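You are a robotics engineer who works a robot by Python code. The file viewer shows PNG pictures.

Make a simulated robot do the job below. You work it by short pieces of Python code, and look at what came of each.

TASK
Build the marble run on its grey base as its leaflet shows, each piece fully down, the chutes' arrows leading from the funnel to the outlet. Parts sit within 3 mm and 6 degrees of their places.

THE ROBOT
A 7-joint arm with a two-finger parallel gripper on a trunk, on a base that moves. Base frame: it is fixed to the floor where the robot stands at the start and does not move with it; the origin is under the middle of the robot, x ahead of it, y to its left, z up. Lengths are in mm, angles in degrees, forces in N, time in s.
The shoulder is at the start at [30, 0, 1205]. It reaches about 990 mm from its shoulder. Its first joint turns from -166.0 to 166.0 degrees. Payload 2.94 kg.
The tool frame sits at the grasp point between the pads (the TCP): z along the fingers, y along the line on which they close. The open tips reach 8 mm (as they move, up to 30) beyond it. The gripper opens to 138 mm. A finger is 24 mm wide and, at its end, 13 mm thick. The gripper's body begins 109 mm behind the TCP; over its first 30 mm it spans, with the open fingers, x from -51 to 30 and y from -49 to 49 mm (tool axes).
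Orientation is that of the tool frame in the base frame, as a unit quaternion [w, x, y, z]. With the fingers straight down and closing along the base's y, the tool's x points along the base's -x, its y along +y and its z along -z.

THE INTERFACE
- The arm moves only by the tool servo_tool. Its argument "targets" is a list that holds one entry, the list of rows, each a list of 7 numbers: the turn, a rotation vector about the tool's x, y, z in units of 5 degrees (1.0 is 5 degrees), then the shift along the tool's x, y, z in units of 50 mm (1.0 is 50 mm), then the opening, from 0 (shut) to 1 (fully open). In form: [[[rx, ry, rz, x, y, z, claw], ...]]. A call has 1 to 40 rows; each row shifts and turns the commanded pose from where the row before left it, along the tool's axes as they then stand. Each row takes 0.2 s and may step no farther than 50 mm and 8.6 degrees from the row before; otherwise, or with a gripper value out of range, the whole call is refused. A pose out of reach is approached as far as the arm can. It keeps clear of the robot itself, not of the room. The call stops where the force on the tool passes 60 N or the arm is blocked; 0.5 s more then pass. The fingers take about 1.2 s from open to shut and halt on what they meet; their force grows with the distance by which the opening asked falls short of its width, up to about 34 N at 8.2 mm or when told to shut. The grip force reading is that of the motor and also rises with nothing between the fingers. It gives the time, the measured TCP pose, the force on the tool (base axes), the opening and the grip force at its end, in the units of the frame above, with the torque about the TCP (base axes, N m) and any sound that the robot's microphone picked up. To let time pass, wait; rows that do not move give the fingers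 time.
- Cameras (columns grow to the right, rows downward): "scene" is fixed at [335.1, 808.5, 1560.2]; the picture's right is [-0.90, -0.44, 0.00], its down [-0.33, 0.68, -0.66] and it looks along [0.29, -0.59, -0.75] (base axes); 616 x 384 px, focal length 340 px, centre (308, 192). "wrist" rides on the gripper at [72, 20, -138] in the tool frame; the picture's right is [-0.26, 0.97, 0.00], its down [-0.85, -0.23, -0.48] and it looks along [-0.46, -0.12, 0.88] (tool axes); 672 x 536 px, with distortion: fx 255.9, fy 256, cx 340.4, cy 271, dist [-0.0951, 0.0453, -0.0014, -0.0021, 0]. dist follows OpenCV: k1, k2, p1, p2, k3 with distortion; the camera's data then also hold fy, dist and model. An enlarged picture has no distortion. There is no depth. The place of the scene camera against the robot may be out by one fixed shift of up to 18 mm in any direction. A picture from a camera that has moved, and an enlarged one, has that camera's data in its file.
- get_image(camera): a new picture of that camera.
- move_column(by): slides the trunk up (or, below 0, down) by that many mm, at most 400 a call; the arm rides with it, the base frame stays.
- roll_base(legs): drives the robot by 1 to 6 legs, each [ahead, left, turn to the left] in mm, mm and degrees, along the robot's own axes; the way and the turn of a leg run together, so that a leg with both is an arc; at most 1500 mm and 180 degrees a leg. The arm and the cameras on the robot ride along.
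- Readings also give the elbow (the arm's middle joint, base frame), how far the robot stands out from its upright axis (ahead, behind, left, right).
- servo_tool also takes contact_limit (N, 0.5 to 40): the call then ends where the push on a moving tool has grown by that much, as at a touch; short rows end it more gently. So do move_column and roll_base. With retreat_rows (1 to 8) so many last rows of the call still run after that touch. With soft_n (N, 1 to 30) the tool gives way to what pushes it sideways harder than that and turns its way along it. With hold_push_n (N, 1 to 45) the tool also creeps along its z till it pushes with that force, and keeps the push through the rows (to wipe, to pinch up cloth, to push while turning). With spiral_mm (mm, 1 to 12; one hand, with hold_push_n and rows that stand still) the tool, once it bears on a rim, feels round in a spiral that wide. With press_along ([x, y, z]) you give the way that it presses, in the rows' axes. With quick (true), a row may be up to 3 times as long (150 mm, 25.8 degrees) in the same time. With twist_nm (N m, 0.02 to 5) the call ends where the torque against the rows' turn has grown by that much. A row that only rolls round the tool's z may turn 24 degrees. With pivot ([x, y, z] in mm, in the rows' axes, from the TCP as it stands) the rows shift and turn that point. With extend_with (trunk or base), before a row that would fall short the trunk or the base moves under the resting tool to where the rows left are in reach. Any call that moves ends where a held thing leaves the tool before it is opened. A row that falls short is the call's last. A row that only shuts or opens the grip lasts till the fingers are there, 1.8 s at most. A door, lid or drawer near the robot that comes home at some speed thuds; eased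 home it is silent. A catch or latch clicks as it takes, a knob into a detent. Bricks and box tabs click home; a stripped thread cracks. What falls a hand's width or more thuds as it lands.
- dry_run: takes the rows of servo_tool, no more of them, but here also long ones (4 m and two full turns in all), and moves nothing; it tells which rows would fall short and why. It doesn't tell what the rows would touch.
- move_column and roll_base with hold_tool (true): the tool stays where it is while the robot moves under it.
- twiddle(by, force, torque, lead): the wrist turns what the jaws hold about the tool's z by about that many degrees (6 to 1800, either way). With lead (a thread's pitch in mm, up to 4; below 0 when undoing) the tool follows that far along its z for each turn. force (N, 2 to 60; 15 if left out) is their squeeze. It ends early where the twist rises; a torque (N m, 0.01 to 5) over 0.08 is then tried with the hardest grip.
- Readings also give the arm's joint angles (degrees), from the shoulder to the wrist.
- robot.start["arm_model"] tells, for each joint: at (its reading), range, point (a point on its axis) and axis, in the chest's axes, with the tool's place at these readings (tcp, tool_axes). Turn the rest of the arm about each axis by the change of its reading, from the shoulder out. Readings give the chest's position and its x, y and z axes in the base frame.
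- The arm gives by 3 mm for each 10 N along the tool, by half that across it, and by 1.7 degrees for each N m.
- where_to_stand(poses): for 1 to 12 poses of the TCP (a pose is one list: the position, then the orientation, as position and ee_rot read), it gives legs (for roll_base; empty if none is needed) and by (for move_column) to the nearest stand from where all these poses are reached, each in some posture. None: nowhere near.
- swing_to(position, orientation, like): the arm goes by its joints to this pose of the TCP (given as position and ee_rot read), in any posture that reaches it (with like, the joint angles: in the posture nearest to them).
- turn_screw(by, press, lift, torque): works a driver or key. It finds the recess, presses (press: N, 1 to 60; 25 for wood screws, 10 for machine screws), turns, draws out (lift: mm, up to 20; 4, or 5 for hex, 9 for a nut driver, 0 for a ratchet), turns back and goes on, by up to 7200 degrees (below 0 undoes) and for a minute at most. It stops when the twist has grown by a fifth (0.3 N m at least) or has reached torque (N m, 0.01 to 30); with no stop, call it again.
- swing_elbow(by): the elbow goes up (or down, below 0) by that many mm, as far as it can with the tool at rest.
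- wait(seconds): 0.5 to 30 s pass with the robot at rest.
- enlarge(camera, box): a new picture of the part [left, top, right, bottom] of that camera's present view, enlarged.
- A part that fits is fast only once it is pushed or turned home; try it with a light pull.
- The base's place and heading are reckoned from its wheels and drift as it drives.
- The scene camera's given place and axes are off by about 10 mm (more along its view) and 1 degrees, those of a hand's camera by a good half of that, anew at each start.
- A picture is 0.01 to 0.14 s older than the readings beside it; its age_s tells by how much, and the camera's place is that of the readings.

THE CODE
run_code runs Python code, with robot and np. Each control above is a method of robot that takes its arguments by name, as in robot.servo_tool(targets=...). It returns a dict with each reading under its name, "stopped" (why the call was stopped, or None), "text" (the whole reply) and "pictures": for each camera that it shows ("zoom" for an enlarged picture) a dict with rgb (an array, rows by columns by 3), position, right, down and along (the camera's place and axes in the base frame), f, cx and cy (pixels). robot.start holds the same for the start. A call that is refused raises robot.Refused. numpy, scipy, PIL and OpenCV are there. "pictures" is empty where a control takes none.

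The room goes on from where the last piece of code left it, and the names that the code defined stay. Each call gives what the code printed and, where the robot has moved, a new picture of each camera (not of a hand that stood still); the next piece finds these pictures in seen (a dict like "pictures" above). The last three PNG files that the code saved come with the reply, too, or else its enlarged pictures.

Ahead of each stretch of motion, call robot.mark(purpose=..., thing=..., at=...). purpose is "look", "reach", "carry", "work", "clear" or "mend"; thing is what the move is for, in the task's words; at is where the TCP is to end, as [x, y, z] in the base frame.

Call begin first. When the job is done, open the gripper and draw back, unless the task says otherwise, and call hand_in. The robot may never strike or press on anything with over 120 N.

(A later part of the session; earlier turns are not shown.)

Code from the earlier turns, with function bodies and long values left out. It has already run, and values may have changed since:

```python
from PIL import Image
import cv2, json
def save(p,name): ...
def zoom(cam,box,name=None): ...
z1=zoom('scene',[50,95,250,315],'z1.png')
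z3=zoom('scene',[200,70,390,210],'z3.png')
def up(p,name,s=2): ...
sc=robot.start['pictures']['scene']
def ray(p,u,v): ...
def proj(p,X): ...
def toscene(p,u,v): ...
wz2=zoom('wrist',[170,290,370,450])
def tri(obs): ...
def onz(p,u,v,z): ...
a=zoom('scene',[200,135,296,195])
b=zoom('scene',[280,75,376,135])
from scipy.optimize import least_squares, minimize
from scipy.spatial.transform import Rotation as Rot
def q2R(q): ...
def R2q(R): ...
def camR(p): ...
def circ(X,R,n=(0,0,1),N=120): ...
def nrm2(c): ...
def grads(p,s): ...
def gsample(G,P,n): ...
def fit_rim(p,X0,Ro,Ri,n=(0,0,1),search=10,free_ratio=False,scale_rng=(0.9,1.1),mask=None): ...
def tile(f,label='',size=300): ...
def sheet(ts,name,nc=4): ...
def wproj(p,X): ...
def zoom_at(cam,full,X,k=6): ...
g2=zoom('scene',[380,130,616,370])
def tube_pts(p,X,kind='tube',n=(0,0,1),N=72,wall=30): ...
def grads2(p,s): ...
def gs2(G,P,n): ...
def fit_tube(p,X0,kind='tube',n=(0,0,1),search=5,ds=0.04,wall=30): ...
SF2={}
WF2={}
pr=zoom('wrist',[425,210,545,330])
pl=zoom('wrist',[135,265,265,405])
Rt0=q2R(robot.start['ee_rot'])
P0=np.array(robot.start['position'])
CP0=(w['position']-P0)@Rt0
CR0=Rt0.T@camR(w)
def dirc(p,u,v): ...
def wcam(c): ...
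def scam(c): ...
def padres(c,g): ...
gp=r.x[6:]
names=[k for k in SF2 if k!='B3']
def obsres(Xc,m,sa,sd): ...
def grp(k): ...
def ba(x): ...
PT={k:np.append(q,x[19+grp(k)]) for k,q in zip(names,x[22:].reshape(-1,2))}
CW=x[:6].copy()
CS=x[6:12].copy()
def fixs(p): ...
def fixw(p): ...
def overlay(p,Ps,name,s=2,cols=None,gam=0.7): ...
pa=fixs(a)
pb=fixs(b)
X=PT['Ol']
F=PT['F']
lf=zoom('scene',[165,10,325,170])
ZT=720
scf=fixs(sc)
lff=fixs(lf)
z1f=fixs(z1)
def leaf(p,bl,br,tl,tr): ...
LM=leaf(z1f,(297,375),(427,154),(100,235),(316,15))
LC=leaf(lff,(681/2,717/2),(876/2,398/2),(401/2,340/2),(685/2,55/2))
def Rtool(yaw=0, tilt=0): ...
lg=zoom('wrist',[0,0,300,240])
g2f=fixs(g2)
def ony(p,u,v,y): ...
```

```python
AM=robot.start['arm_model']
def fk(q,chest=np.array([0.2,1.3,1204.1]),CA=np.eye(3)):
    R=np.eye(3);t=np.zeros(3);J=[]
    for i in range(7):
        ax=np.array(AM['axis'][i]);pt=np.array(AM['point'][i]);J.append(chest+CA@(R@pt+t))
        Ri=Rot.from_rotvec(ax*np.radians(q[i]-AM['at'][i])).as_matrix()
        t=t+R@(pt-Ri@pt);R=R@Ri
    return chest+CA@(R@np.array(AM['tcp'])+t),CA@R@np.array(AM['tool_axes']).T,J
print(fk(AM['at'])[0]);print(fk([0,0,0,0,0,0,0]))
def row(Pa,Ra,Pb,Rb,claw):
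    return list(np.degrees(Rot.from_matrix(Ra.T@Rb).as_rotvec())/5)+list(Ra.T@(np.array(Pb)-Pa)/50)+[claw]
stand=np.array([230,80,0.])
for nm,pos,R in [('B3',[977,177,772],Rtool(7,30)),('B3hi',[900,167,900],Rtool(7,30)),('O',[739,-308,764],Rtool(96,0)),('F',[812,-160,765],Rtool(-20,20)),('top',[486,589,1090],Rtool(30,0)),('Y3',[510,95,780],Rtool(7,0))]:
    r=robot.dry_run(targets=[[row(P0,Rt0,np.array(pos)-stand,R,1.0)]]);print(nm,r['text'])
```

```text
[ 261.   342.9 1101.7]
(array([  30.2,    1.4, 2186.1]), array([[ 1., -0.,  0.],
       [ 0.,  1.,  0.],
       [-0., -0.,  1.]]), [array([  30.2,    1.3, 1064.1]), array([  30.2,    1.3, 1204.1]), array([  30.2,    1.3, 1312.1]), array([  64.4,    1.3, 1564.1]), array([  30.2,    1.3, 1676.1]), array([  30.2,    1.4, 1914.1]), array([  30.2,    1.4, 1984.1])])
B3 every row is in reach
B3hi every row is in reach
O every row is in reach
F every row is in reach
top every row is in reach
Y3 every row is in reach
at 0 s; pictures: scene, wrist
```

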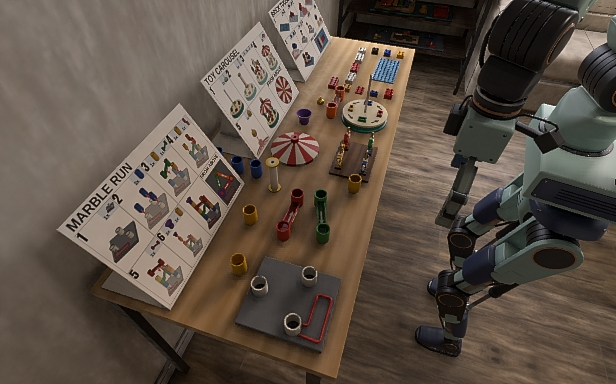

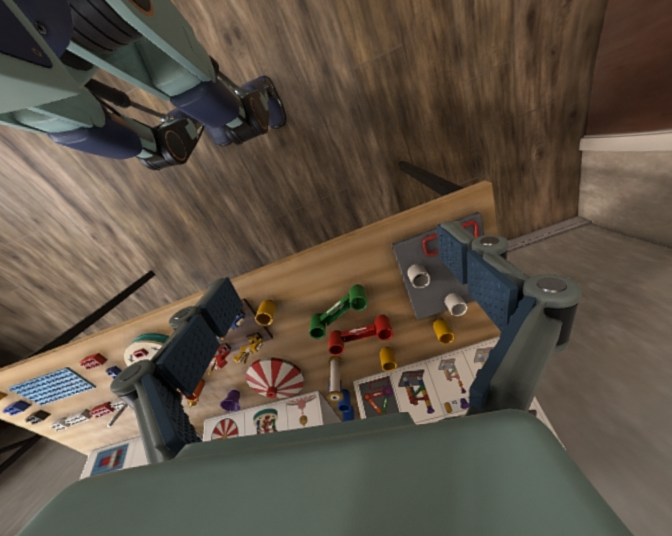

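```python
robot.mark(purpose="reach",thing="blue tubes (stand at the table)",at=[476,411,1103])
r=robot.roll_base(legs=[[215,70,0]]);print(r['text']);last=r
```

```text
time_s: 2.0
position: [474.6, 412.7, 1102.0]
ee_rot: [0.0, 0.0, 1.0, 0.0]
wrist_force: [0.8, -0.2, -0.2]
moment: [-0.01, 0.03, 0.03]
opening: 138.2
grip_force: 0.1
joint angles: [-21.7, 14.8, 39.1, 113.7, -11.3, 55.3, 66.3]
elbow: [345.8, 133.7, 1547.3]
trunk travel left (down, up): [-425.0, 29.0]
robot x, y, heading: [212.1, 71.6, 0.1]
stands out: [312.0, 283.0, 435.0, 283.0]
chest position: [214.5, 71.3, 1204.7]
chest axes: [[1.0, 0.0001, -0.0002], [-0.0001, 1.0, 0.0], [0.0002, 0.0, 1.0]]
at 2 s; pictures: scene, wrist
```

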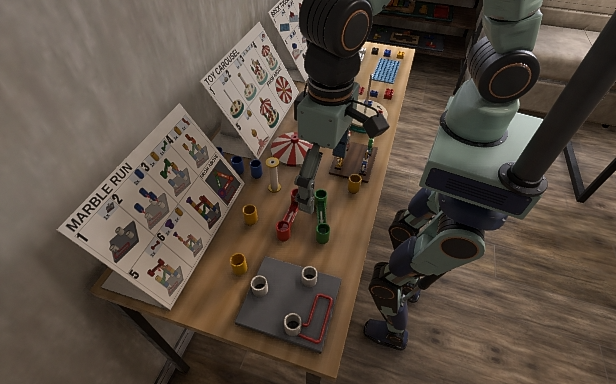

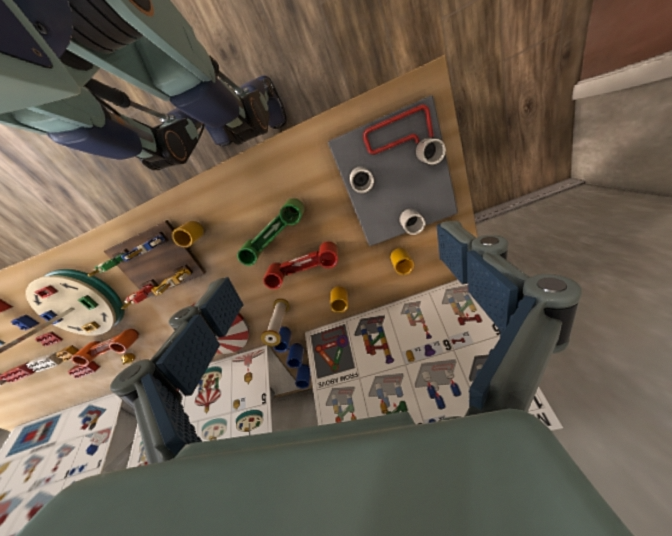

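```python
w=seen['wrist'];P1=np.array(last['position']);R1=q2R(last['ee_rot'])
print(last['ee_rot'],(w['position']-P1)@R1, np.degrees(Rot.from_matrix(R1.T@camR(w)@CR0.T).as_rotvec()).round(3).tolist())
PT['B3']=np.array([983,178,777.5])
VIEWS=[dict(P=P0,R=Rt0,obs={k:f['Xc'] for k,f in WF2.items()},odo=True)]
def kind(k): return 'fun' if k.startswith('F') else 'tube'
def measure(keys,search=3,full=None,pts=None,k=6,name='s.png',ds=0.02,cam='wrist',wall=30):
    full=full or robot.get_image(camera=cam)['pictures'][cam];fx=fixw if cam=='wrist' else fixs
    ff=fx(full);out={};pts=pts or PT
    for key in keys:
        X=pts[key];d=np.linalg.norm(X-ff['position']);kk=min(k,536/(256*75/d)) if cam=='wrist' else k
        p=fx(zoom_at(cam,ff,X,kk));f=fit_tube(p,X,kind(key),search=search,ds=ds,wall=wall);out[key]=f
        print(key,f['X'],'d',f['X']-X,'score %.2f'%f['score'])
    if name: sheet([tile(f,k_,240) for k_,f in out.items()],name,min(6,len(out)))
    return out
M=measure(['A','B','C','Gl','Gh','Rl','Rh','Y1','Y2','Y3','B1','B2','B3','Ol','Oh'],search=7,full=w)
bz=zoom('wrist',[240,310,352,400]);up(bz,'bz.png')
```

```text
[0.0, 0.0, 1.0, 0.0] [  73.    20.2 -140.6] [-0.039, -0.045, -0.025]
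A [478.5 599.5 734.1] d [ -7.2  10.8 -43.9] score 0.37
B [603.3 539.4 759. ] d [ -1.6   0.4 -19. ] score 0.27
C [491.3 459.3 765.7] d [-10.9  -1.1 -12.2] score 0.38
Gl [522.4 302.9 732.5] d [ -3.  -15.4 -45. ] score 0.42
Gh [586.2 175.5 733. ] d [  2.8 -26.9 -44.5] score 0.45
Rl [650.1 213.1 746.4] d [ -0.4 -17.8 -31.1] score 0.49
Rh [631.2 351.4 750.2] d [ -1.3  -7.9 -27.3] score 0.43
Y1 [672.4 502.7 781.2] d [-16.7  -3.7   3.7] score 0.58
Y2 [731.8 347.1 781.3] d [-17.   -3.    3.8] score 0.61
Y3 [502.4  66.  746.4] d [ -7.7 -28.6 -31.1] score 0.48
B1 [873.3 143.1 720.9] d [ 41.1 -32.6 -56.6] score 0.38
B2 [881.2 184.2 780.5] d [-16.8  -2.9   3. ] score 0.61
B3 [970.6 174.2 778. ] d [-12.4  -3.8   0.5] score 0.59
Ol [ 740.  -298.9  742.8] d [  8.2 -54.9 -34.7] score 0.63
Oh [ 708.5 -318.8  811.4] d [-37.   54.1  33.9] score 0.57
at 2 s; pictures: s.png, bz.png
```

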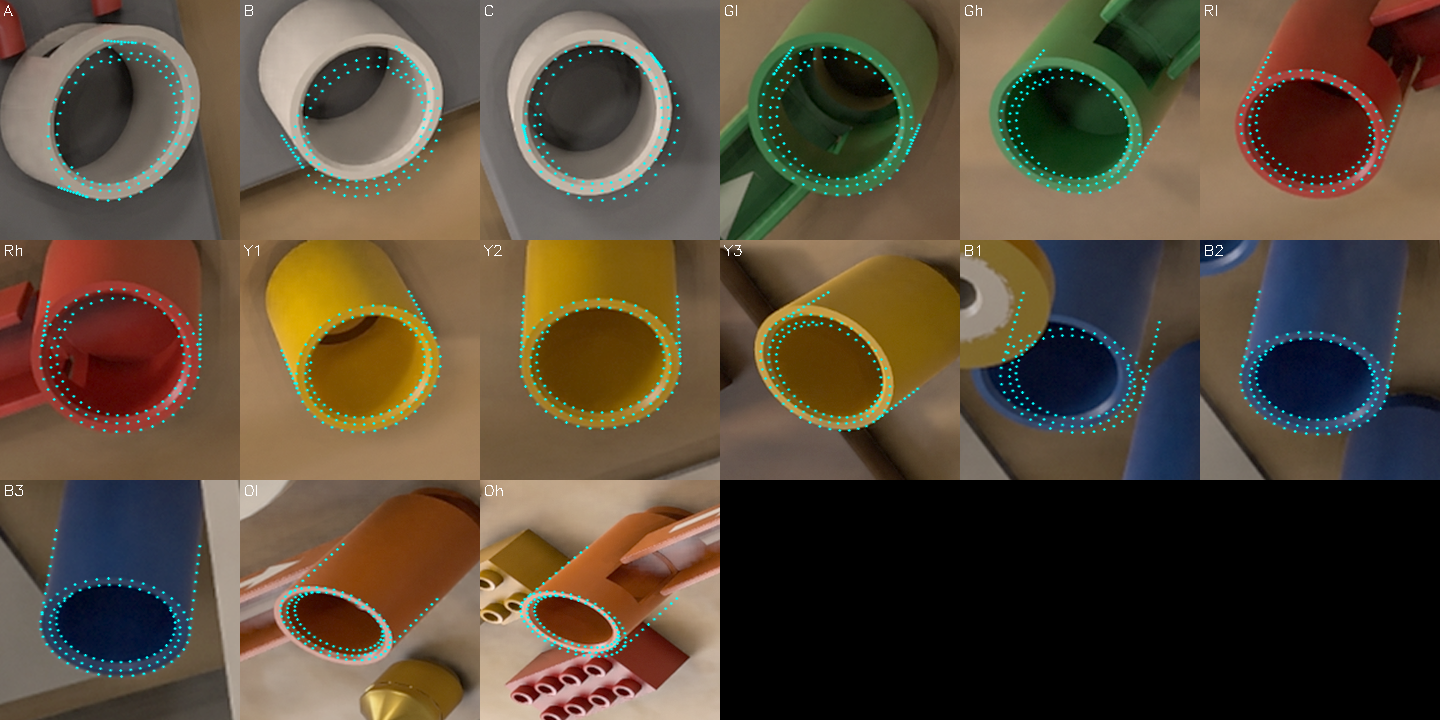

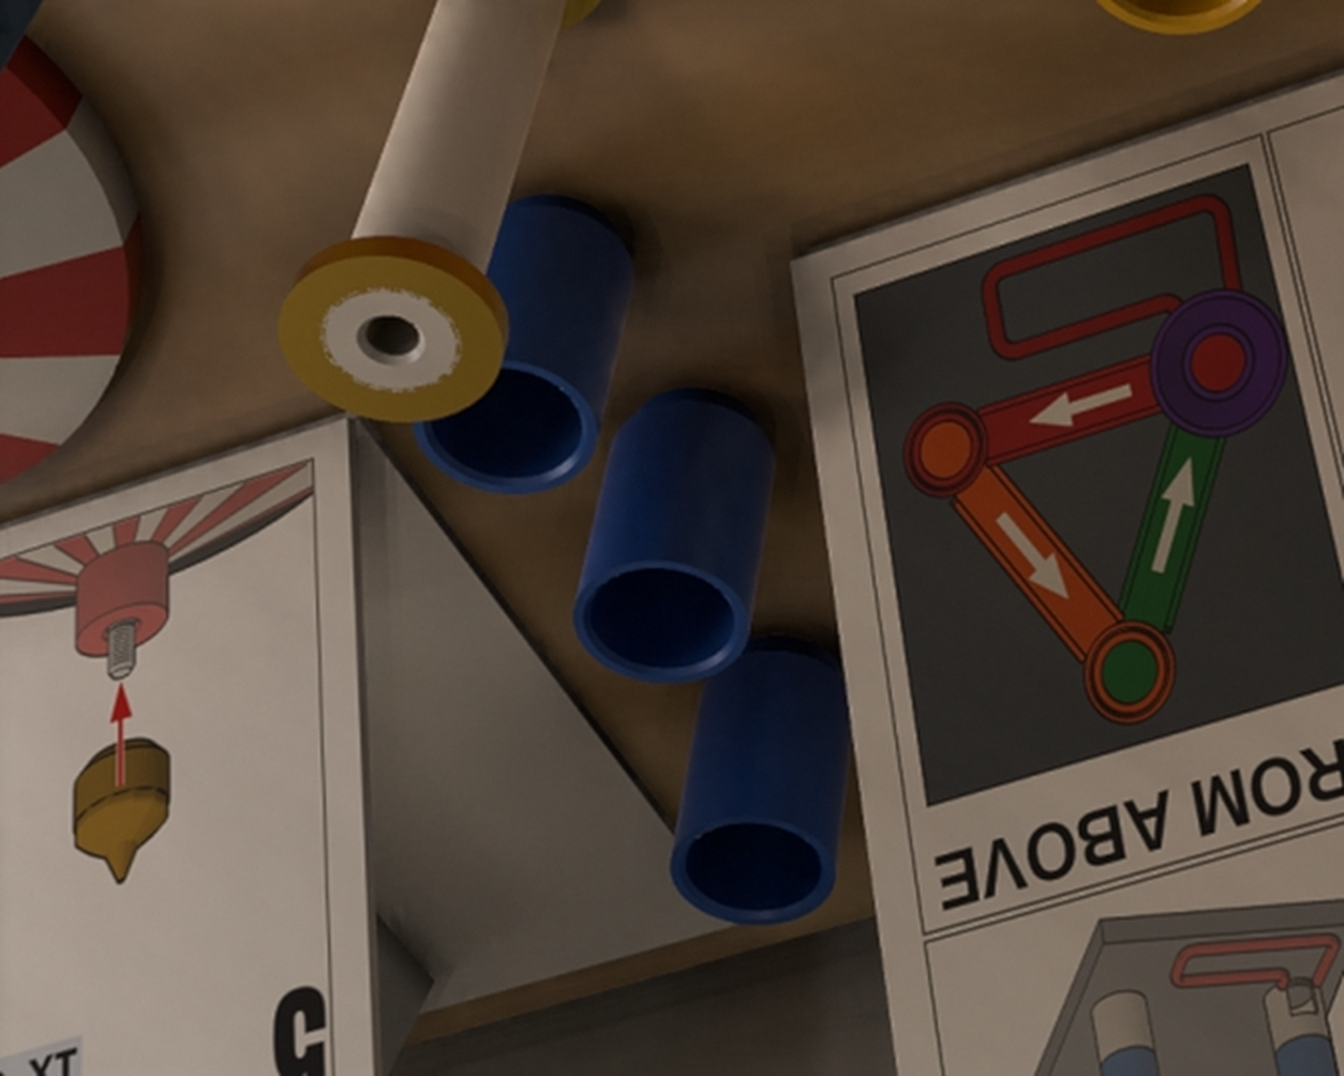

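```python
for i in range(2):
    r=robot.get_image(camera='wrist');print(r['text']);w=r['pictures']['wrist'];print(w['position'],w['along'].tolist())
print(seen['wrist']['position'],M['A']['p']['position'],fixw(w)['position'])
for k in PT: PT[k]=PT[k]+[-17,-3,3]
M=measure(['A','B','C','Gl','Gh','Rl','Rh','Y1','Y2','Y3','B1','B2','B3','Ol','Oh'],search=5,full=w)
```

```text
taken
[ 401.6  432.9 1242.6] [0.4593, -0.1241, -0.8796]
taken
[ 401.6  432.9 1242.6] [0.4593, -0.1241, -0.8796]
[ 401.6  432.9 1242.6] [ 402.3  438.4 1241.8] [ 402.3  438.4 1241.8]
A [469.2 584.5 782.1] d [ 0.5 -1.2  1.1] score 0.49
B [589.  535.3 780.5] d [ 1.1 -0.7 -0.5] score 0.51
C [485.7 456.7 782. ] d [ 0.6 -0.7  1.1] score 0.53
Gl [510.8 313.6 775.5] d [ 2.3 -1.7 -5. ] score 0.50
Gh [567.8 198.7 779.2] d [ 1.4 -0.6 -1.3] score 0.58
Rl [634.7 227.4 779.5] d [ 1.3 -0.4 -1. ] score 0.60
Rh [615.5 356.1 781.8] d [ 0.1 -0.1  1.3] score 0.54
Y1 [672.4 502.5 781.5] d [ 0.2 -0.9  1. ] score 0.58
Y2 [731.8 347.  781.3] d [ 0.  -0.1  0.8] score 0.62
Y3 [493.9  92.7 781.3] d [0.8 1.  0.8] score 0.71
B1 [815.8 172.5 780.3] d [ 0.6 -0.2 -0.2] score 0.49
B2 [881.4 184.3 780.4] d [ 0.4  0.2 -0.1] score 0.61
B3 [970.9 174.  777.5] d [ 4.9 -1.  -3. ] score 0.57
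Ol [ 716.2 -247.5  778.8] d [ 1.5 -0.5 -1.7] score 0.73
Oh [ 728.9 -372.4  781. ] d [0.3 3.5 0.5] score 0.80
at 2 s; pictures: s.png
```

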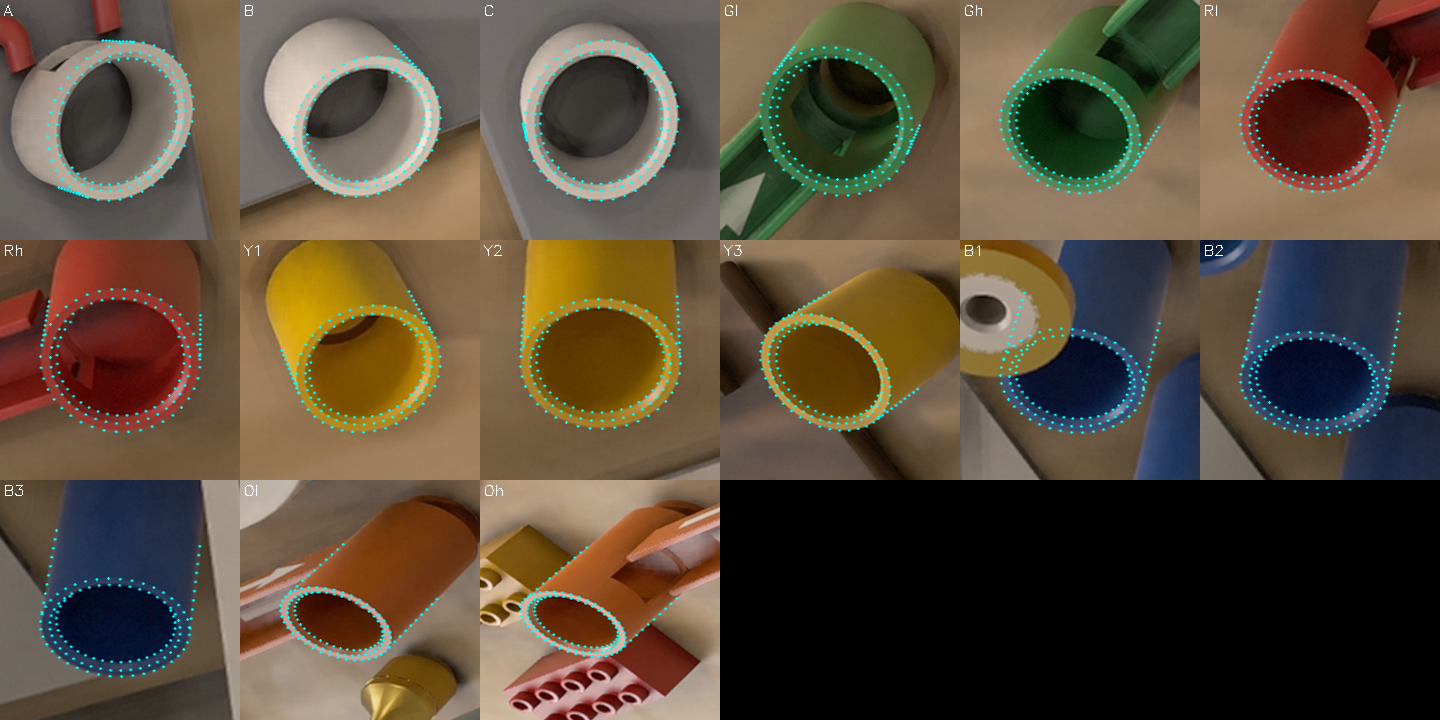

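```python
CPS=[CP0.copy(),(w['position']-P1)@R1]
def tool_from(reading,pic):
    Rt=camR(pic)@CR0.T;cp=np.mean(CPS+[np.array([72,20,-138.])]*2,0)
    return (np.array(reading['position'])+np.array(pic['position'])-Rt@cp)/2,Rt
CUR=tool_from(last,w)
def fixw(p,pose=None):
    q=dict(p);Pt,Rt=pose or CUR;cp,cR=wcam(CW)
    q['position']=Pt+Rt@cp;q['right'],q['down'],q['along']=(Rt@cR).T;return q
VIEWS.append(dict(P=CUR[0],R=CUR[1],obs={k:f['Xc'] for k,f in M.items()},odo=False))
SOBS={k:SF2[k]['Xc'] for k in names}
SPAN=[('A','B'),('B','C'),('A','C'),('Gl','Gh'),('Rl','Rh'),('Ol','Oh')]
TABLE=['Gl','Gh','Rl','Rh','Ol','Oh','Y1','Y2','Y3','B1','B2','B3']
EXTRA=[]
def run_ba(show=True):
    global CW,CS,gp,ZT
    keys=sorted(set(SOBS)|{k for v in VIEWS for k in v['obs']});nk=len(keys);nv=len(VIEWS)
    def f(x,det=None):
        cw,cs,g,zt,zp,L,sz=x[:6],x[6:12],x[12:19],x[19],x[20],x[21],x[22]
        X=dict(zip(keys,x[23:23+3*nk].reshape(-1,3)));dv=x[23+3*nk:].reshape(-1,6)
        r=list(padres(cw,g)/1.5)+list(cw[:3]/0.6)+list(cw[3:]/4)+list(cs[:3]/1)+list(cs[3:]/20)+[(L-130)/0.3,sz/0.01]
        sp,sR=scam(cs);cp,cR=wcam(cw)
        for k,m in SOBS.items():
            e=obsres((X[k]-sp)@sR,m*(1+sz),0.25,0.006 if k[0]!='F' else 0.1);r+=e
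            if det is not None: det.append(('s',k,np.round(e,1)))
        for i,(v,d) in enumerate(zip(VIEWS,dv)):
            r+=list(d[:3]/([0.08,0.08,0.5] if v['odo'] else 0.08))+list(d[3:]/([20,20,1] if v['odo'] else 0.7))
            Rv=Rot.from_rotvec(np.radians(d[:3])).as_matrix()@v['R']
            for k,m in v['obs'].items():
                e=obsres(((X[k]-v['P']-d[3:])@Rv-cp)@cR,m*(1+sz),0.1+np.linalg.norm(m)*0.0003,0.005 if k[0]!='F' else 0.1);r+=e
                if det is not None: det.append((i,k,np.round(e,1)))
        r+=[(X[k][2]-zt)/0.1 for k in TABLE]+[(X[k][2]-zp)/0.1 for k in 'ABC']
        r+=[(np.linalg.norm(X[a]-X[b])-L)/0.1 for a,b in SPAN]
        for a,b,dz,s in EXTRA:
            if a in X and b in X: r+=list((X[a]-X[b]-[0,0,dz])/s)
        return np.array(r)
    x0=np.concatenate([CW,CS,gp,[PT['Y1'][2],PT['A'][2],130,0],np.ravel([PT[k] for k in keys]),np.ravel([v.get('d',np.zeros(6)) for v in VIEWS])])
    rb=least_squares(f,x0,loss='soft_l1',x_scale='jac',max_nfev=60);x=rb.x
    CW,CS,gp=x[:6].copy(),x[6:12].copy(),x[12:19].copy()
    for k,q in zip(keys,x[23:23+3*nk].reshape(-1,3)):PT[k]=q.copy()
    for v,d in zip(VIEWS,x[23+3*nk:].reshape(-1,6)):v['d']=d.copy()
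    ZT=x[19]-58
    if show:
        print('CW',CW.round(2).tolist(),'CS',CS.round(2).tolist(),'z,L,sz',x[19:23].round(3).tolist(),'rms %.2f'%np.sqrt(np.mean(rb.fun**2)))
        print('sd',np.sqrt(np.diag(np.linalg.inv(rb.jac.T@rb.jac)))[:12].round(2).tolist())
        for v in VIEWS:print(v['d'].round(2).tolist())
        det=[];f(x,det);print([d for d in det if np.abs(d[2]).max()>2.5])
        print({k:PT[k].round(1).tolist() for k in keys})
run_ba()
cp,cR=wcam(CW)
def tool_onx(p,u,v,x):
    d=cR@np.append(dirc(p,u,v),1);return cp+d*(x-cp[0])/d[0]
for x in (13,15):
    print(x,[tool_onx(pr,u/2,v/2,x) for u,v in [(700,283),(870,280),(435,125),(1295,668)]])
    print([tool_onx(pl,u/2,v/2,x) for u,v in [(545,368),(440,425),(760,150),(130,828)]])
kn=zoom('wrist',[480,240,610,380]);up(kn,'kn.png')
gs=zoom('scene',[280,70,400,220]);up(gs,'gs.png')
gap=zoom('wrist',[230,310,380,440]);up(gap,'gap.png')
```

```text
CW [-0.06, -0.48, 0.11, -0.69, 5.47, 1.0] CS [-0.26, 0.8, -0.8, -12.26, 30.75, 9.05] z,L,sz [776.649, 777.076, 129.946, 0.004] rms 0.58
sd [0.08, 0.11, 0.15, 0.86, 0.47, 1.8, 0.08, 0.11, 0.17, 2.07, 1.49, 2.42]
[0.01, -0.03, 0.02, -18.11, -4.55, 0.27]
[-0.03, -0.0, 0.0, 0.03, -0.02, -0.14]
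[]
{'A': [468.6, 585.1, 777.1], 'B': [588.6, 535.1, 777.1], 'B1': [817.0, 170.5, 776.6], 'B2': [883.2, 182.1, 776.6], 'B3': [969.8, 173.4, 776.6], 'C': [485.3, 456.2, 777.1], 'F': [796.9, -165.7, 766.7], 'Gh': [567.0, 197.5, 776.6], 'Gl': [508.9, 313.7, 776.6], 'Oh': [730.1, -379.3, 776.6], 'Ol': [716.1, -250.1, 776.6], 'Rh': [616.2, 354.8, 776.7], 'Rl': [634.4, 226.1, 776.6], 'Y1': [673.2, 502.4, 776.7], 'Y2': [733.1, 345.6, 776.6], 'Y3': [493.5, 89.5, 776.7]}
13 [array([ 13. ,  81.4, -29.6]), array([ 13. ,  87.8, -33.4]), array([13. , 79.4, -1.1]), array([ 13. ,  82.8, -68.7])]
[array([ 13. , -81.3, -28.9]), array([ 13. , -87. , -33.4]), array([ 13. , -78.3,  -0.1]), array([ 13. , -82.3, -68.3])]
15 [array([ 15. ,  79.5, -33.1]), array([ 15. ,  85.8, -36.8]), array([15. , 77.6, -5.6]), array([ 15. ,  80.9, -71. ])]
[array([ 15. , -77.8, -32.4]), array([ 15. , -83.3, -36.8]), array([ 15. , -74.9,  -4.7]), array([ 15. , -78.8, -70.6])]
at 2 s; pictures: kn.png, gs.png, gap.png
```

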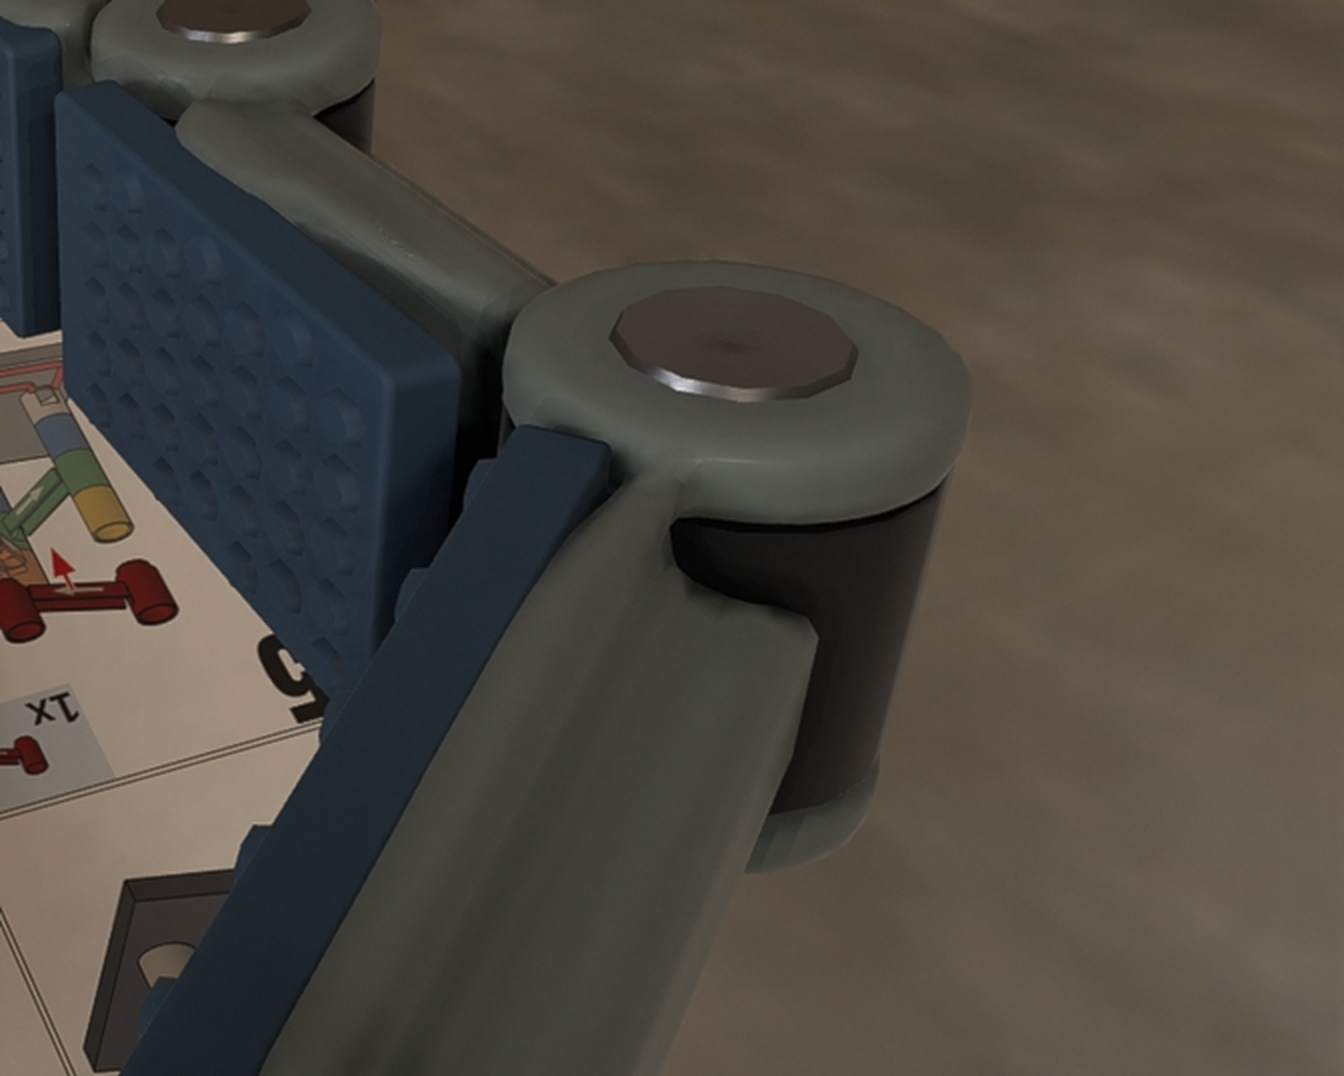

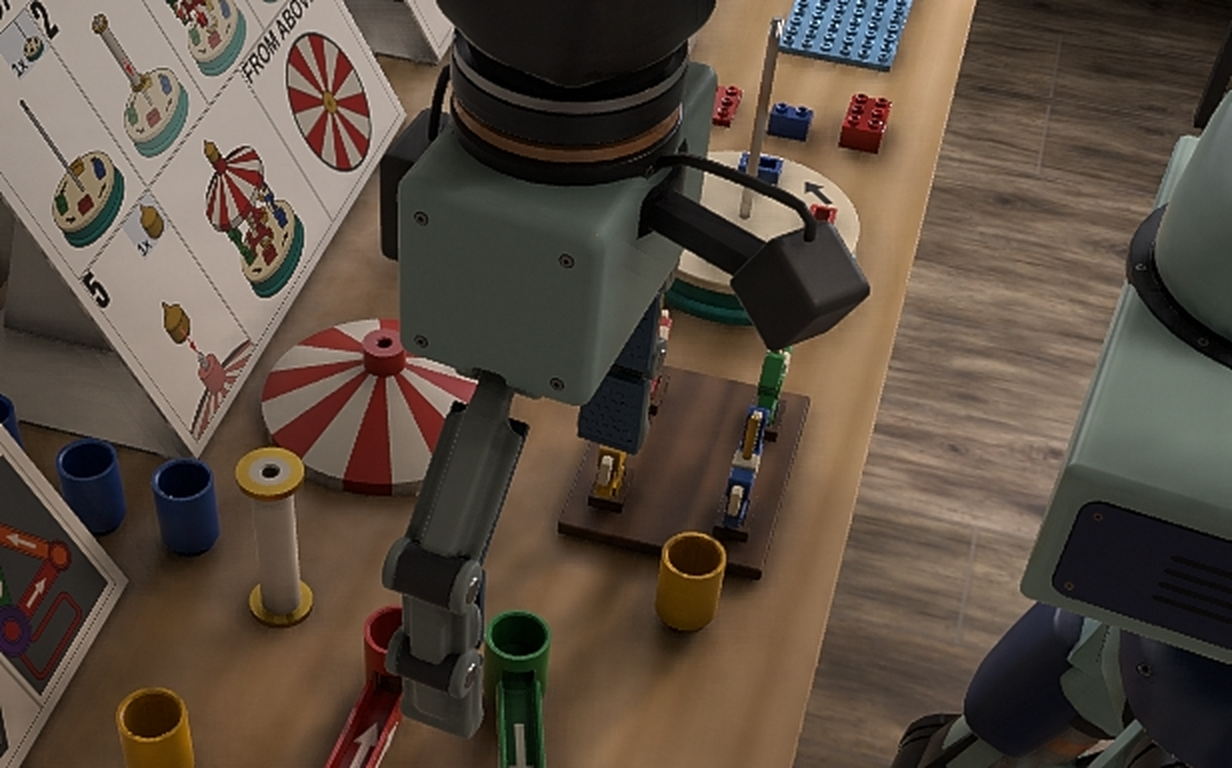

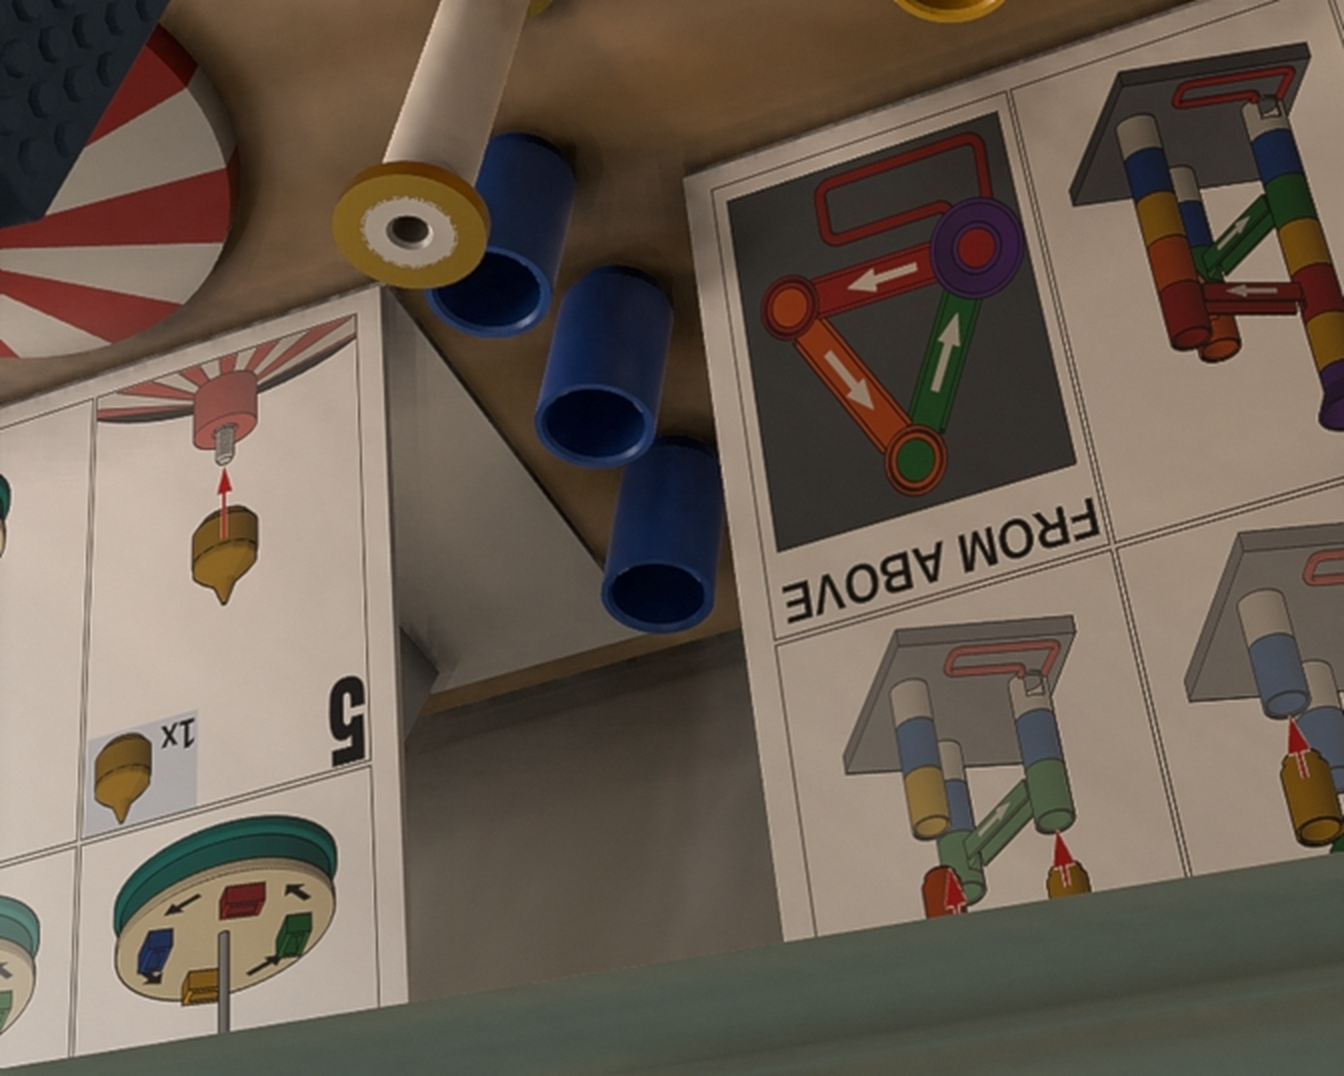

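```python
gapf=fixw(gap);lff=fixs(lf);z1f=fixs(z1);pa=fixs(a) if isinstance(a,dict) else None
def plane(p,q1,q2):
    n=np.cross(ray(p,*q1),ray(p,*q2));n/=np.linalg.norm(n);return n,n@p['position']
def atz(pl1,pl2,z):
    return np.linalg.solve(np.array([pl1[0],pl2[0],[0,0,1]]),[pl1[1],pl2[1],z])
mw=plane(gapf,(684/2,177/2),(784/2,940/2));ms=plane(z1f,(427,154),(316,15))
cw_=plane(gapf,(381/2,287/2),(408/2,1003/2));cs_=plane(lff,(681/2,717/2),(401/2,340/2))
ME=[atz(mw,ms,z) for z in (720,1000)];CE=[atz(cw_,cs_,z) for z in (720,1000)]
print(ME,CE)
print(tri([(gapf,684/2,177/2),(pa,574/2,618/2)]),tri([(gapf,381/2,287/2),(pa,748/2,316/2)]))
LM=leaf(z1f,(297,375),(427,154),(100,235),(316,15));LC=leaf(lff,(681/2,717/2),(876/2,398/2),(401/2,340/2),(685/2,55/2));print(LM,LC)
SPOOL=tri([(gapf,408/2,232/2),(pa,929/2,345/2)]);print(SPOOL)
e=(LM[0]-LM[1]);TA=np.degrees(np.arctan2(-e[0],e[1]));e=(LC[0]-LC[1]);print(TA,np.degrees(np.arctan2(-e[0],e[1])))
print('table back edge',onz(gapf,420/2,712/2,ZT),onz(gapf,735/2,628/2,ZT))
hz=zoom('wrist',[10,210,210,390]);up(hz,'hz.png')
```

```text
[array([827.7, 225.2, 720. ]), array([ 979.6,  248.7, 1000. ])] [array([835.9, 110.5, 720. ]), array([1009.7,  124.5, 1000. ])]
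(array([831. , 225.4, 725.6]), array([0.3, 0.3])) (array([846.9, 109. , 729.2]), array([0.3, 0.3]))
[array([772.1, 673.5, 719.6]), array([835.3, 220.7, 719.6]), array([ 932. ,  695.8, 1002.8]), array([ 991.5,  242.5, 1001.3])] [array([852.7,  99.3, 719.6]), array([ 908.9, -349.1,  719.6]), array([1017.1,  119.9, 1000.6]), array([1070.4, -328.8, 1003.6])]
(array([733.4, 195.3, 840.2]), array([0.1, 0.1]))
7.948375543404696 7.142219680779613
table back edge [1083.6   21.8  718.6] [1067.8  164.3  718.6]
at 2 s; pictures: hz.png
```

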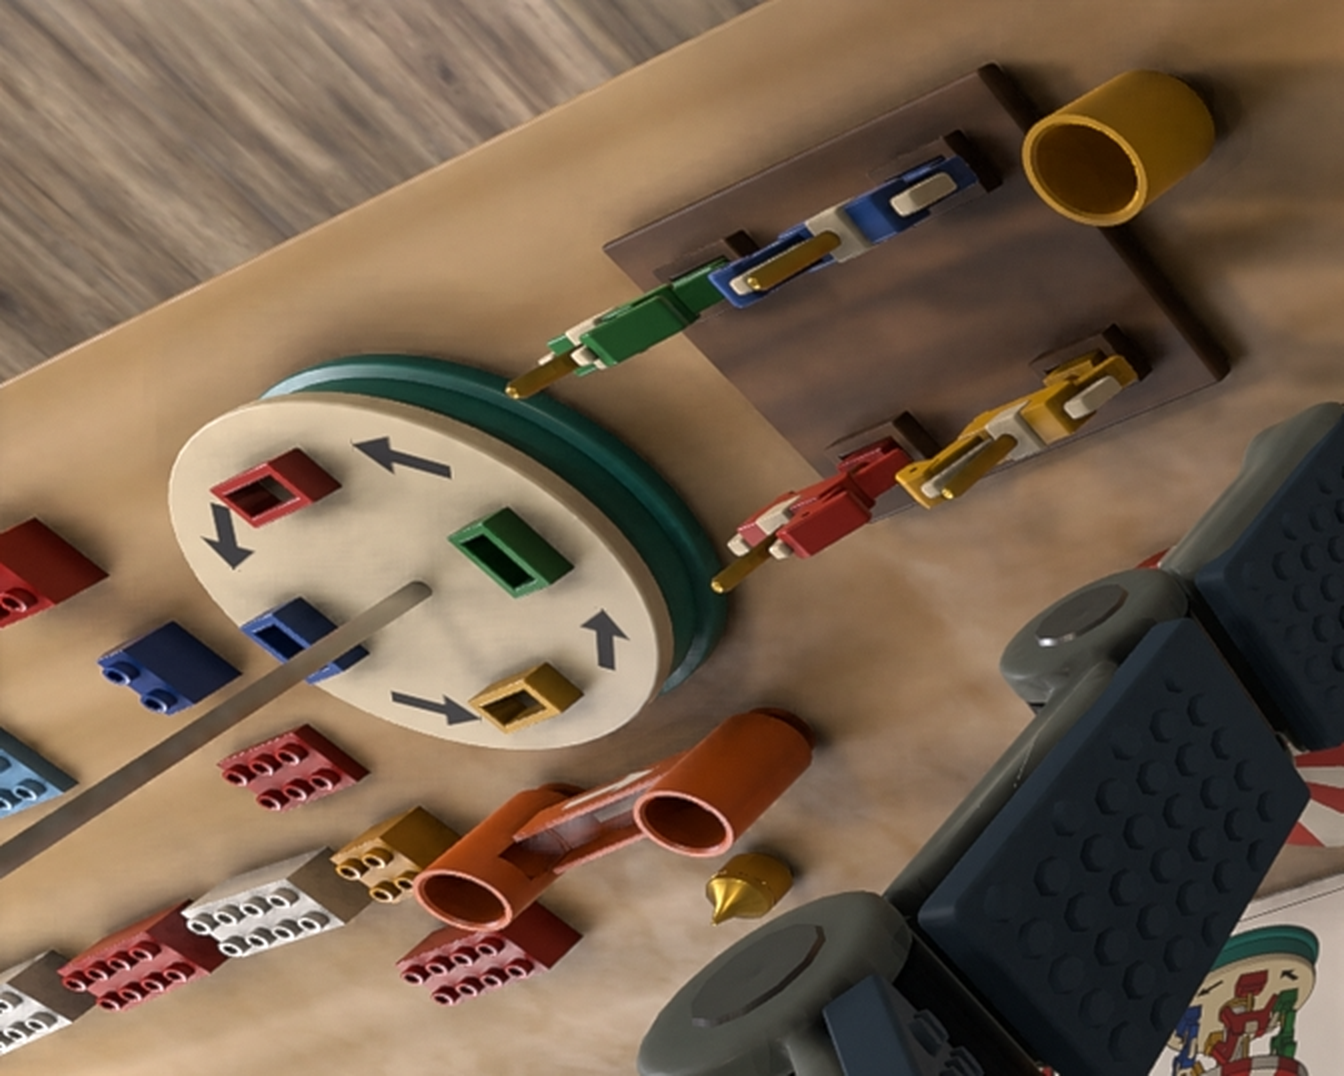

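```python
def boxpts(lo,hi,st=5):
    g=[np.linspace(l,h,max(2,int(np.ceil((h-l)/st))+1)) for l,h in zip(lo,hi)]
    P=np.stack(np.meshgrid(*g,indexing='ij'),-1).reshape(-1,3)
    return P[((P==np.array(lo,float))|(P==np.array(hi,float))).any(1)]
def tipz(o):
    s=(o/2+13.5-32.5)/68.5;return 30-68.5*(1-np.sqrt(1-s*s))
_hc={}
def hand(o):
    o=round(o)
    if o in _hc: return _hc[o]
    w_=o/2;t=tipz(o);Ps=[]
    f=[boxpts([-12,w_,t-30],[12,w_+14,t],3),boxpts([-14,w_,t-47],[14,w_+20,t-29],3),boxpts([-12,w_,t-68],[12,w_+18,t-47],3),boxpts([-15,w_,t-86],[15,w_+24,t-67],3)]
    k=np.array([0,w_+13.5,t-76.5]);b_=np.array([0,32.5,-115])
    f+=[k+(b_-k)*s+boxpts([-13,-10,-2],[13,9,2],4) for s in np.linspace(0,1,16)]
    f=np.vstack(f);Ps=[f,f*[1,-1,1],boxpts([-32,-49,-175],[32,49,-109]),boxpts([-51,-25,-165],[-30,25,-112]),boxpts([-45,-45,-300],[45,45,-175],10)]
    cp,cR=wcam(CW);Ps.append(cp+boxpts([-20,-20,-35],[20,20,6])@cR.T)
    _hc[o]=np.vstack(Ps);return _hc[o]
def sd_box(P,c,R,h):
    q=np.abs((P-c)@R)-h;return np.linalg.norm(np.maximum(q,0),axis=1)+np.minimum(q.max(1),0)
def sd_cyl(P,c,r,z0,z1):
    q=np.stack([np.linalg.norm(P[:,:2]-np.array(c)[:2],axis=1)-r,np.abs(P[:,2]-(z0+z1)/2)-(z1-z0)/2],1)
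    return np.linalg.norm(np.maximum(q,0),axis=1)+np.minimum(q.max(1),0)
def leafbox(E,sgn,L):
    up_=E[1]-E[0];h=np.linalg.norm(up_);up_=up_/h;s=sgn*(L[0]-L[1]);s=s-up_*(s@up_);s/=np.linalg.norm(s);n=np.cross(s,up_)
    return (E[0]+E[1])/2+s*228,np.stack([s,up_,n],1),np.array([228,h/2+3,4])
ME=[np.array([830,225,720.]),np.array([981,248,1002.])];CE=[np.array([841,109,720.]),np.array([1012,124.5,1002.])]
bm=leafbox(ME,1,LM);bc=leafbox(CE,-1,LC)
pbf=fixs(b);hzf=fixw(hz)
pole=tri([(pbf,1092/2,478/2),(hzf,423/2,590/2)]);print(pole)
gsf=fixs(gs);d=ray(gsf,777/2,25/2);o=gsf['position'];t=((pole[0]-o)[:2]@d[:2])/(d[:2]@d[:2]);print('poletop',o+t*d)
fin=tri([(pbf,521/2,281/2),(hzf,717/2,922/2)]);print('finial',fin)
H=[tri([(gsf,a_[0]/2,a_[1]/2),(hzf,b_[0]/2,b_[1]/2)]) for a_,b_ in [((757,412),(753,286))]];print(H)
OB={'leafM':lambda P:sd_box(P,*bm),'leafC':lambda P:sd_box(P,*bc),'spool':lambda P:sd_cyl(P,SPOOL[0],22,700,842),
 'roof':lambda P:sd_cyl(P,[772,-15],88,700,790),'pole':lambda P:sd_cyl(P,pole[0],6,700,935),'carousel':lambda P:sd_cyl(P,pole[0],90,700,765),
 'finial':lambda P:sd_cyl(P,fin[0],16,700,758),'horses':lambda P:sd_box(P,np.array([540,-50,770]),Rot.from_euler('z',7,degrees=True).as_matrix(),np.array([62,95,58])),
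 'table':lambda P:P[:,2]-ZT,'wall':lambda P:1088-P@np.array([0.992,0.125,0])}
for k in TABLE+['A','B','C']: OB[k]=(lambda k:lambda P:sd_cyl(P,PT[k],20,700,PT[k][2]))(k)
OB['F']=lambda P:sd_cyl(P,PT['F'],31,700,PT['F'][2])
def clear(P,R,o,skip=(),extra=None):
    Q=hand(o) if extra is None else np.vstack([hand(o),extra]);Q=Q@R.T+P
    d={k:f(Q).min() for k,f in OB.items() if k not in skip};k=min(d,key=d.get);return d[k],k
def grasp_pose(X,yaw,tilt,dz=17):
    R=Rtool(yaw,tilt);return np.array(X)-[0,0,dz]-R[:,2]*13,R
for k,skip in (('B1',['B1']),('B2',['B1','B2']),('B3',['B1','B2','B3'])):
    print(k)
    for tilt in (0,10,20,30,40):
        print(tilt,[(yaw,)+tuple((round(c[0]),c[1]) for c in [clear(*grasp_pose(PT[k],yaw,tilt),50,skip+['table'])]) for yaw in (-20,-8,0,8,20,35,50)])
```

```text
(array([ 582.4, -272.3,  769.2]), array([0.8, 0.8]))
poletop [ 582.  -272.4  930.5]
finial (array([ 791.3, -313.5,  753.7]), array([0.6, 0.6]))
[(array([477.3,  63.7, 882.1]), array([0.6, 0.6]))]
B1
0 [(-20, (20, 'leafM')), (-8, (19, 'leafM')), (0, (18, 'leafM')), (8, (20, 'leafM')), (20, (25, 'leafM')), (35, (22, 'spool')), (50, (15, 'spool'))]
10 [(-20, (20, 'leafM')), (-8, (19, 'leafM')), (0, (18, 'leafM')), (8, (19, 'leafM')), (20, (21, 'spool')), (35, (12, 'spool')), (50, (10, 'spool'))]
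20 [(-20, (19, 'leafM')), (-8, (19, 'leafM')), (0, (17, 'spool')), (8, (13, 'spool')), (20, (5, 'spool')), (35, (3, 'spool')), (50, (9, 'spool'))]
30 [(-20, (7, 'spool')), (-8, (4, 'spool')), (0, (0, 'spool')), (8, (-3, 'spool')), (20, (-8, 'spool')), (35, (-2, 'spool')), (50, (9, 'spool'))]
40 [(-20, (-6, 'spool')), (-8, (-8, 'spool')), (0, (-12, 'spool')), (8, (-16, 'spool')), (20, (-15, 'spool')), (35, (-3, 'spool')), (50, (9, 'spool'))]
B2
0 [(-20, (0, 'leafM')), (-8, (-1, 'leafM')), (0, (1, 'leafM')), (8, (1, 'leafM')), (20, (-1, 'leafM')), (35, (4, 'leafM')), (50, (7, 'leafM'))]
10 [(-20, (-4, 'leafM')), (-8, (-1, 'leafM')), (0, (1, 'leafM')), (8, (1, 'leafM')), (20, (3, 'leafM')), (35, (5, 'leafM')), (50, (9, 'leafM'))]
20 [(-20, (-4, 'leafM')), (-8, (-1, 'leafM')), (0, (1, 'leafM')), (8, (2, 'leafM')), (20, (5, 'leafM')), (35, (6, 'leafM')), (50, (8, 'leafC'))]
30 [(-20, (-4, 'leafM')), (-8, (-5, 'spool')), (0, (-11, 'spool')), (8, (-9, 'spool')), (20, (-6, 'spool')), (35, (7, 'leafM')), (50, (2, 'leafC'))]
40 [(-20, (-4, 'leafM')), (-8, (-11, 'spool')), (0, (-19, 'spool')), (8, (-19, 'spool')), (20, (-1, 'spool')), (35, (5, 'leafC')), (50, (-2, 'leafC'))]
B3
0 [(-20, (-3, 'leafC')), (-8, (-2, 'leafC')), (0, (2, 'leafC')), (8, (2, 'leafC')), (20, (-3, 'leafC')), (35, (-4, 'leafC')), (50, (-2, 'leafC'))]
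10 [(-20, (1, 'leafM')), (-8, (4, 'leafC')), (0, (3, 'leafC')), (8, (1, 'leafC')), (20, (-4, 'leafC')), (35, (-4, 'leafC')), (50, (-4, 'leafC'))]
20 [(-20, (-4, 'leafM')), (-8, (4, 'leafM')), (0, (5, 'leafC')), (8, (1, 'leafC')), (20, (-4, 'leafC')), (35, (-4, 'leafC')), (50, (-4, 'leafC'))]
30 [(-20, (-4, 'leafM')), (-8, (2, 'leafM')), (0, (7, 'leafC')), (8, (1, 'leafC')), (20, (-4, 'leafC')), (35, (-4, 'leafC')), (50, (-4, 'leafC'))]
40 [(-20, (-4, 'leafM')), (-8, (1, 'leafM')), (0, (13, 'leafC')), (8, (4, 'leafC')), (20, (-4, 'leafC')), (35, (-4, 'leafC')), (50, (-4, 'leafC'))]
at 2 s; pictures: none, as the robot has not moved
```

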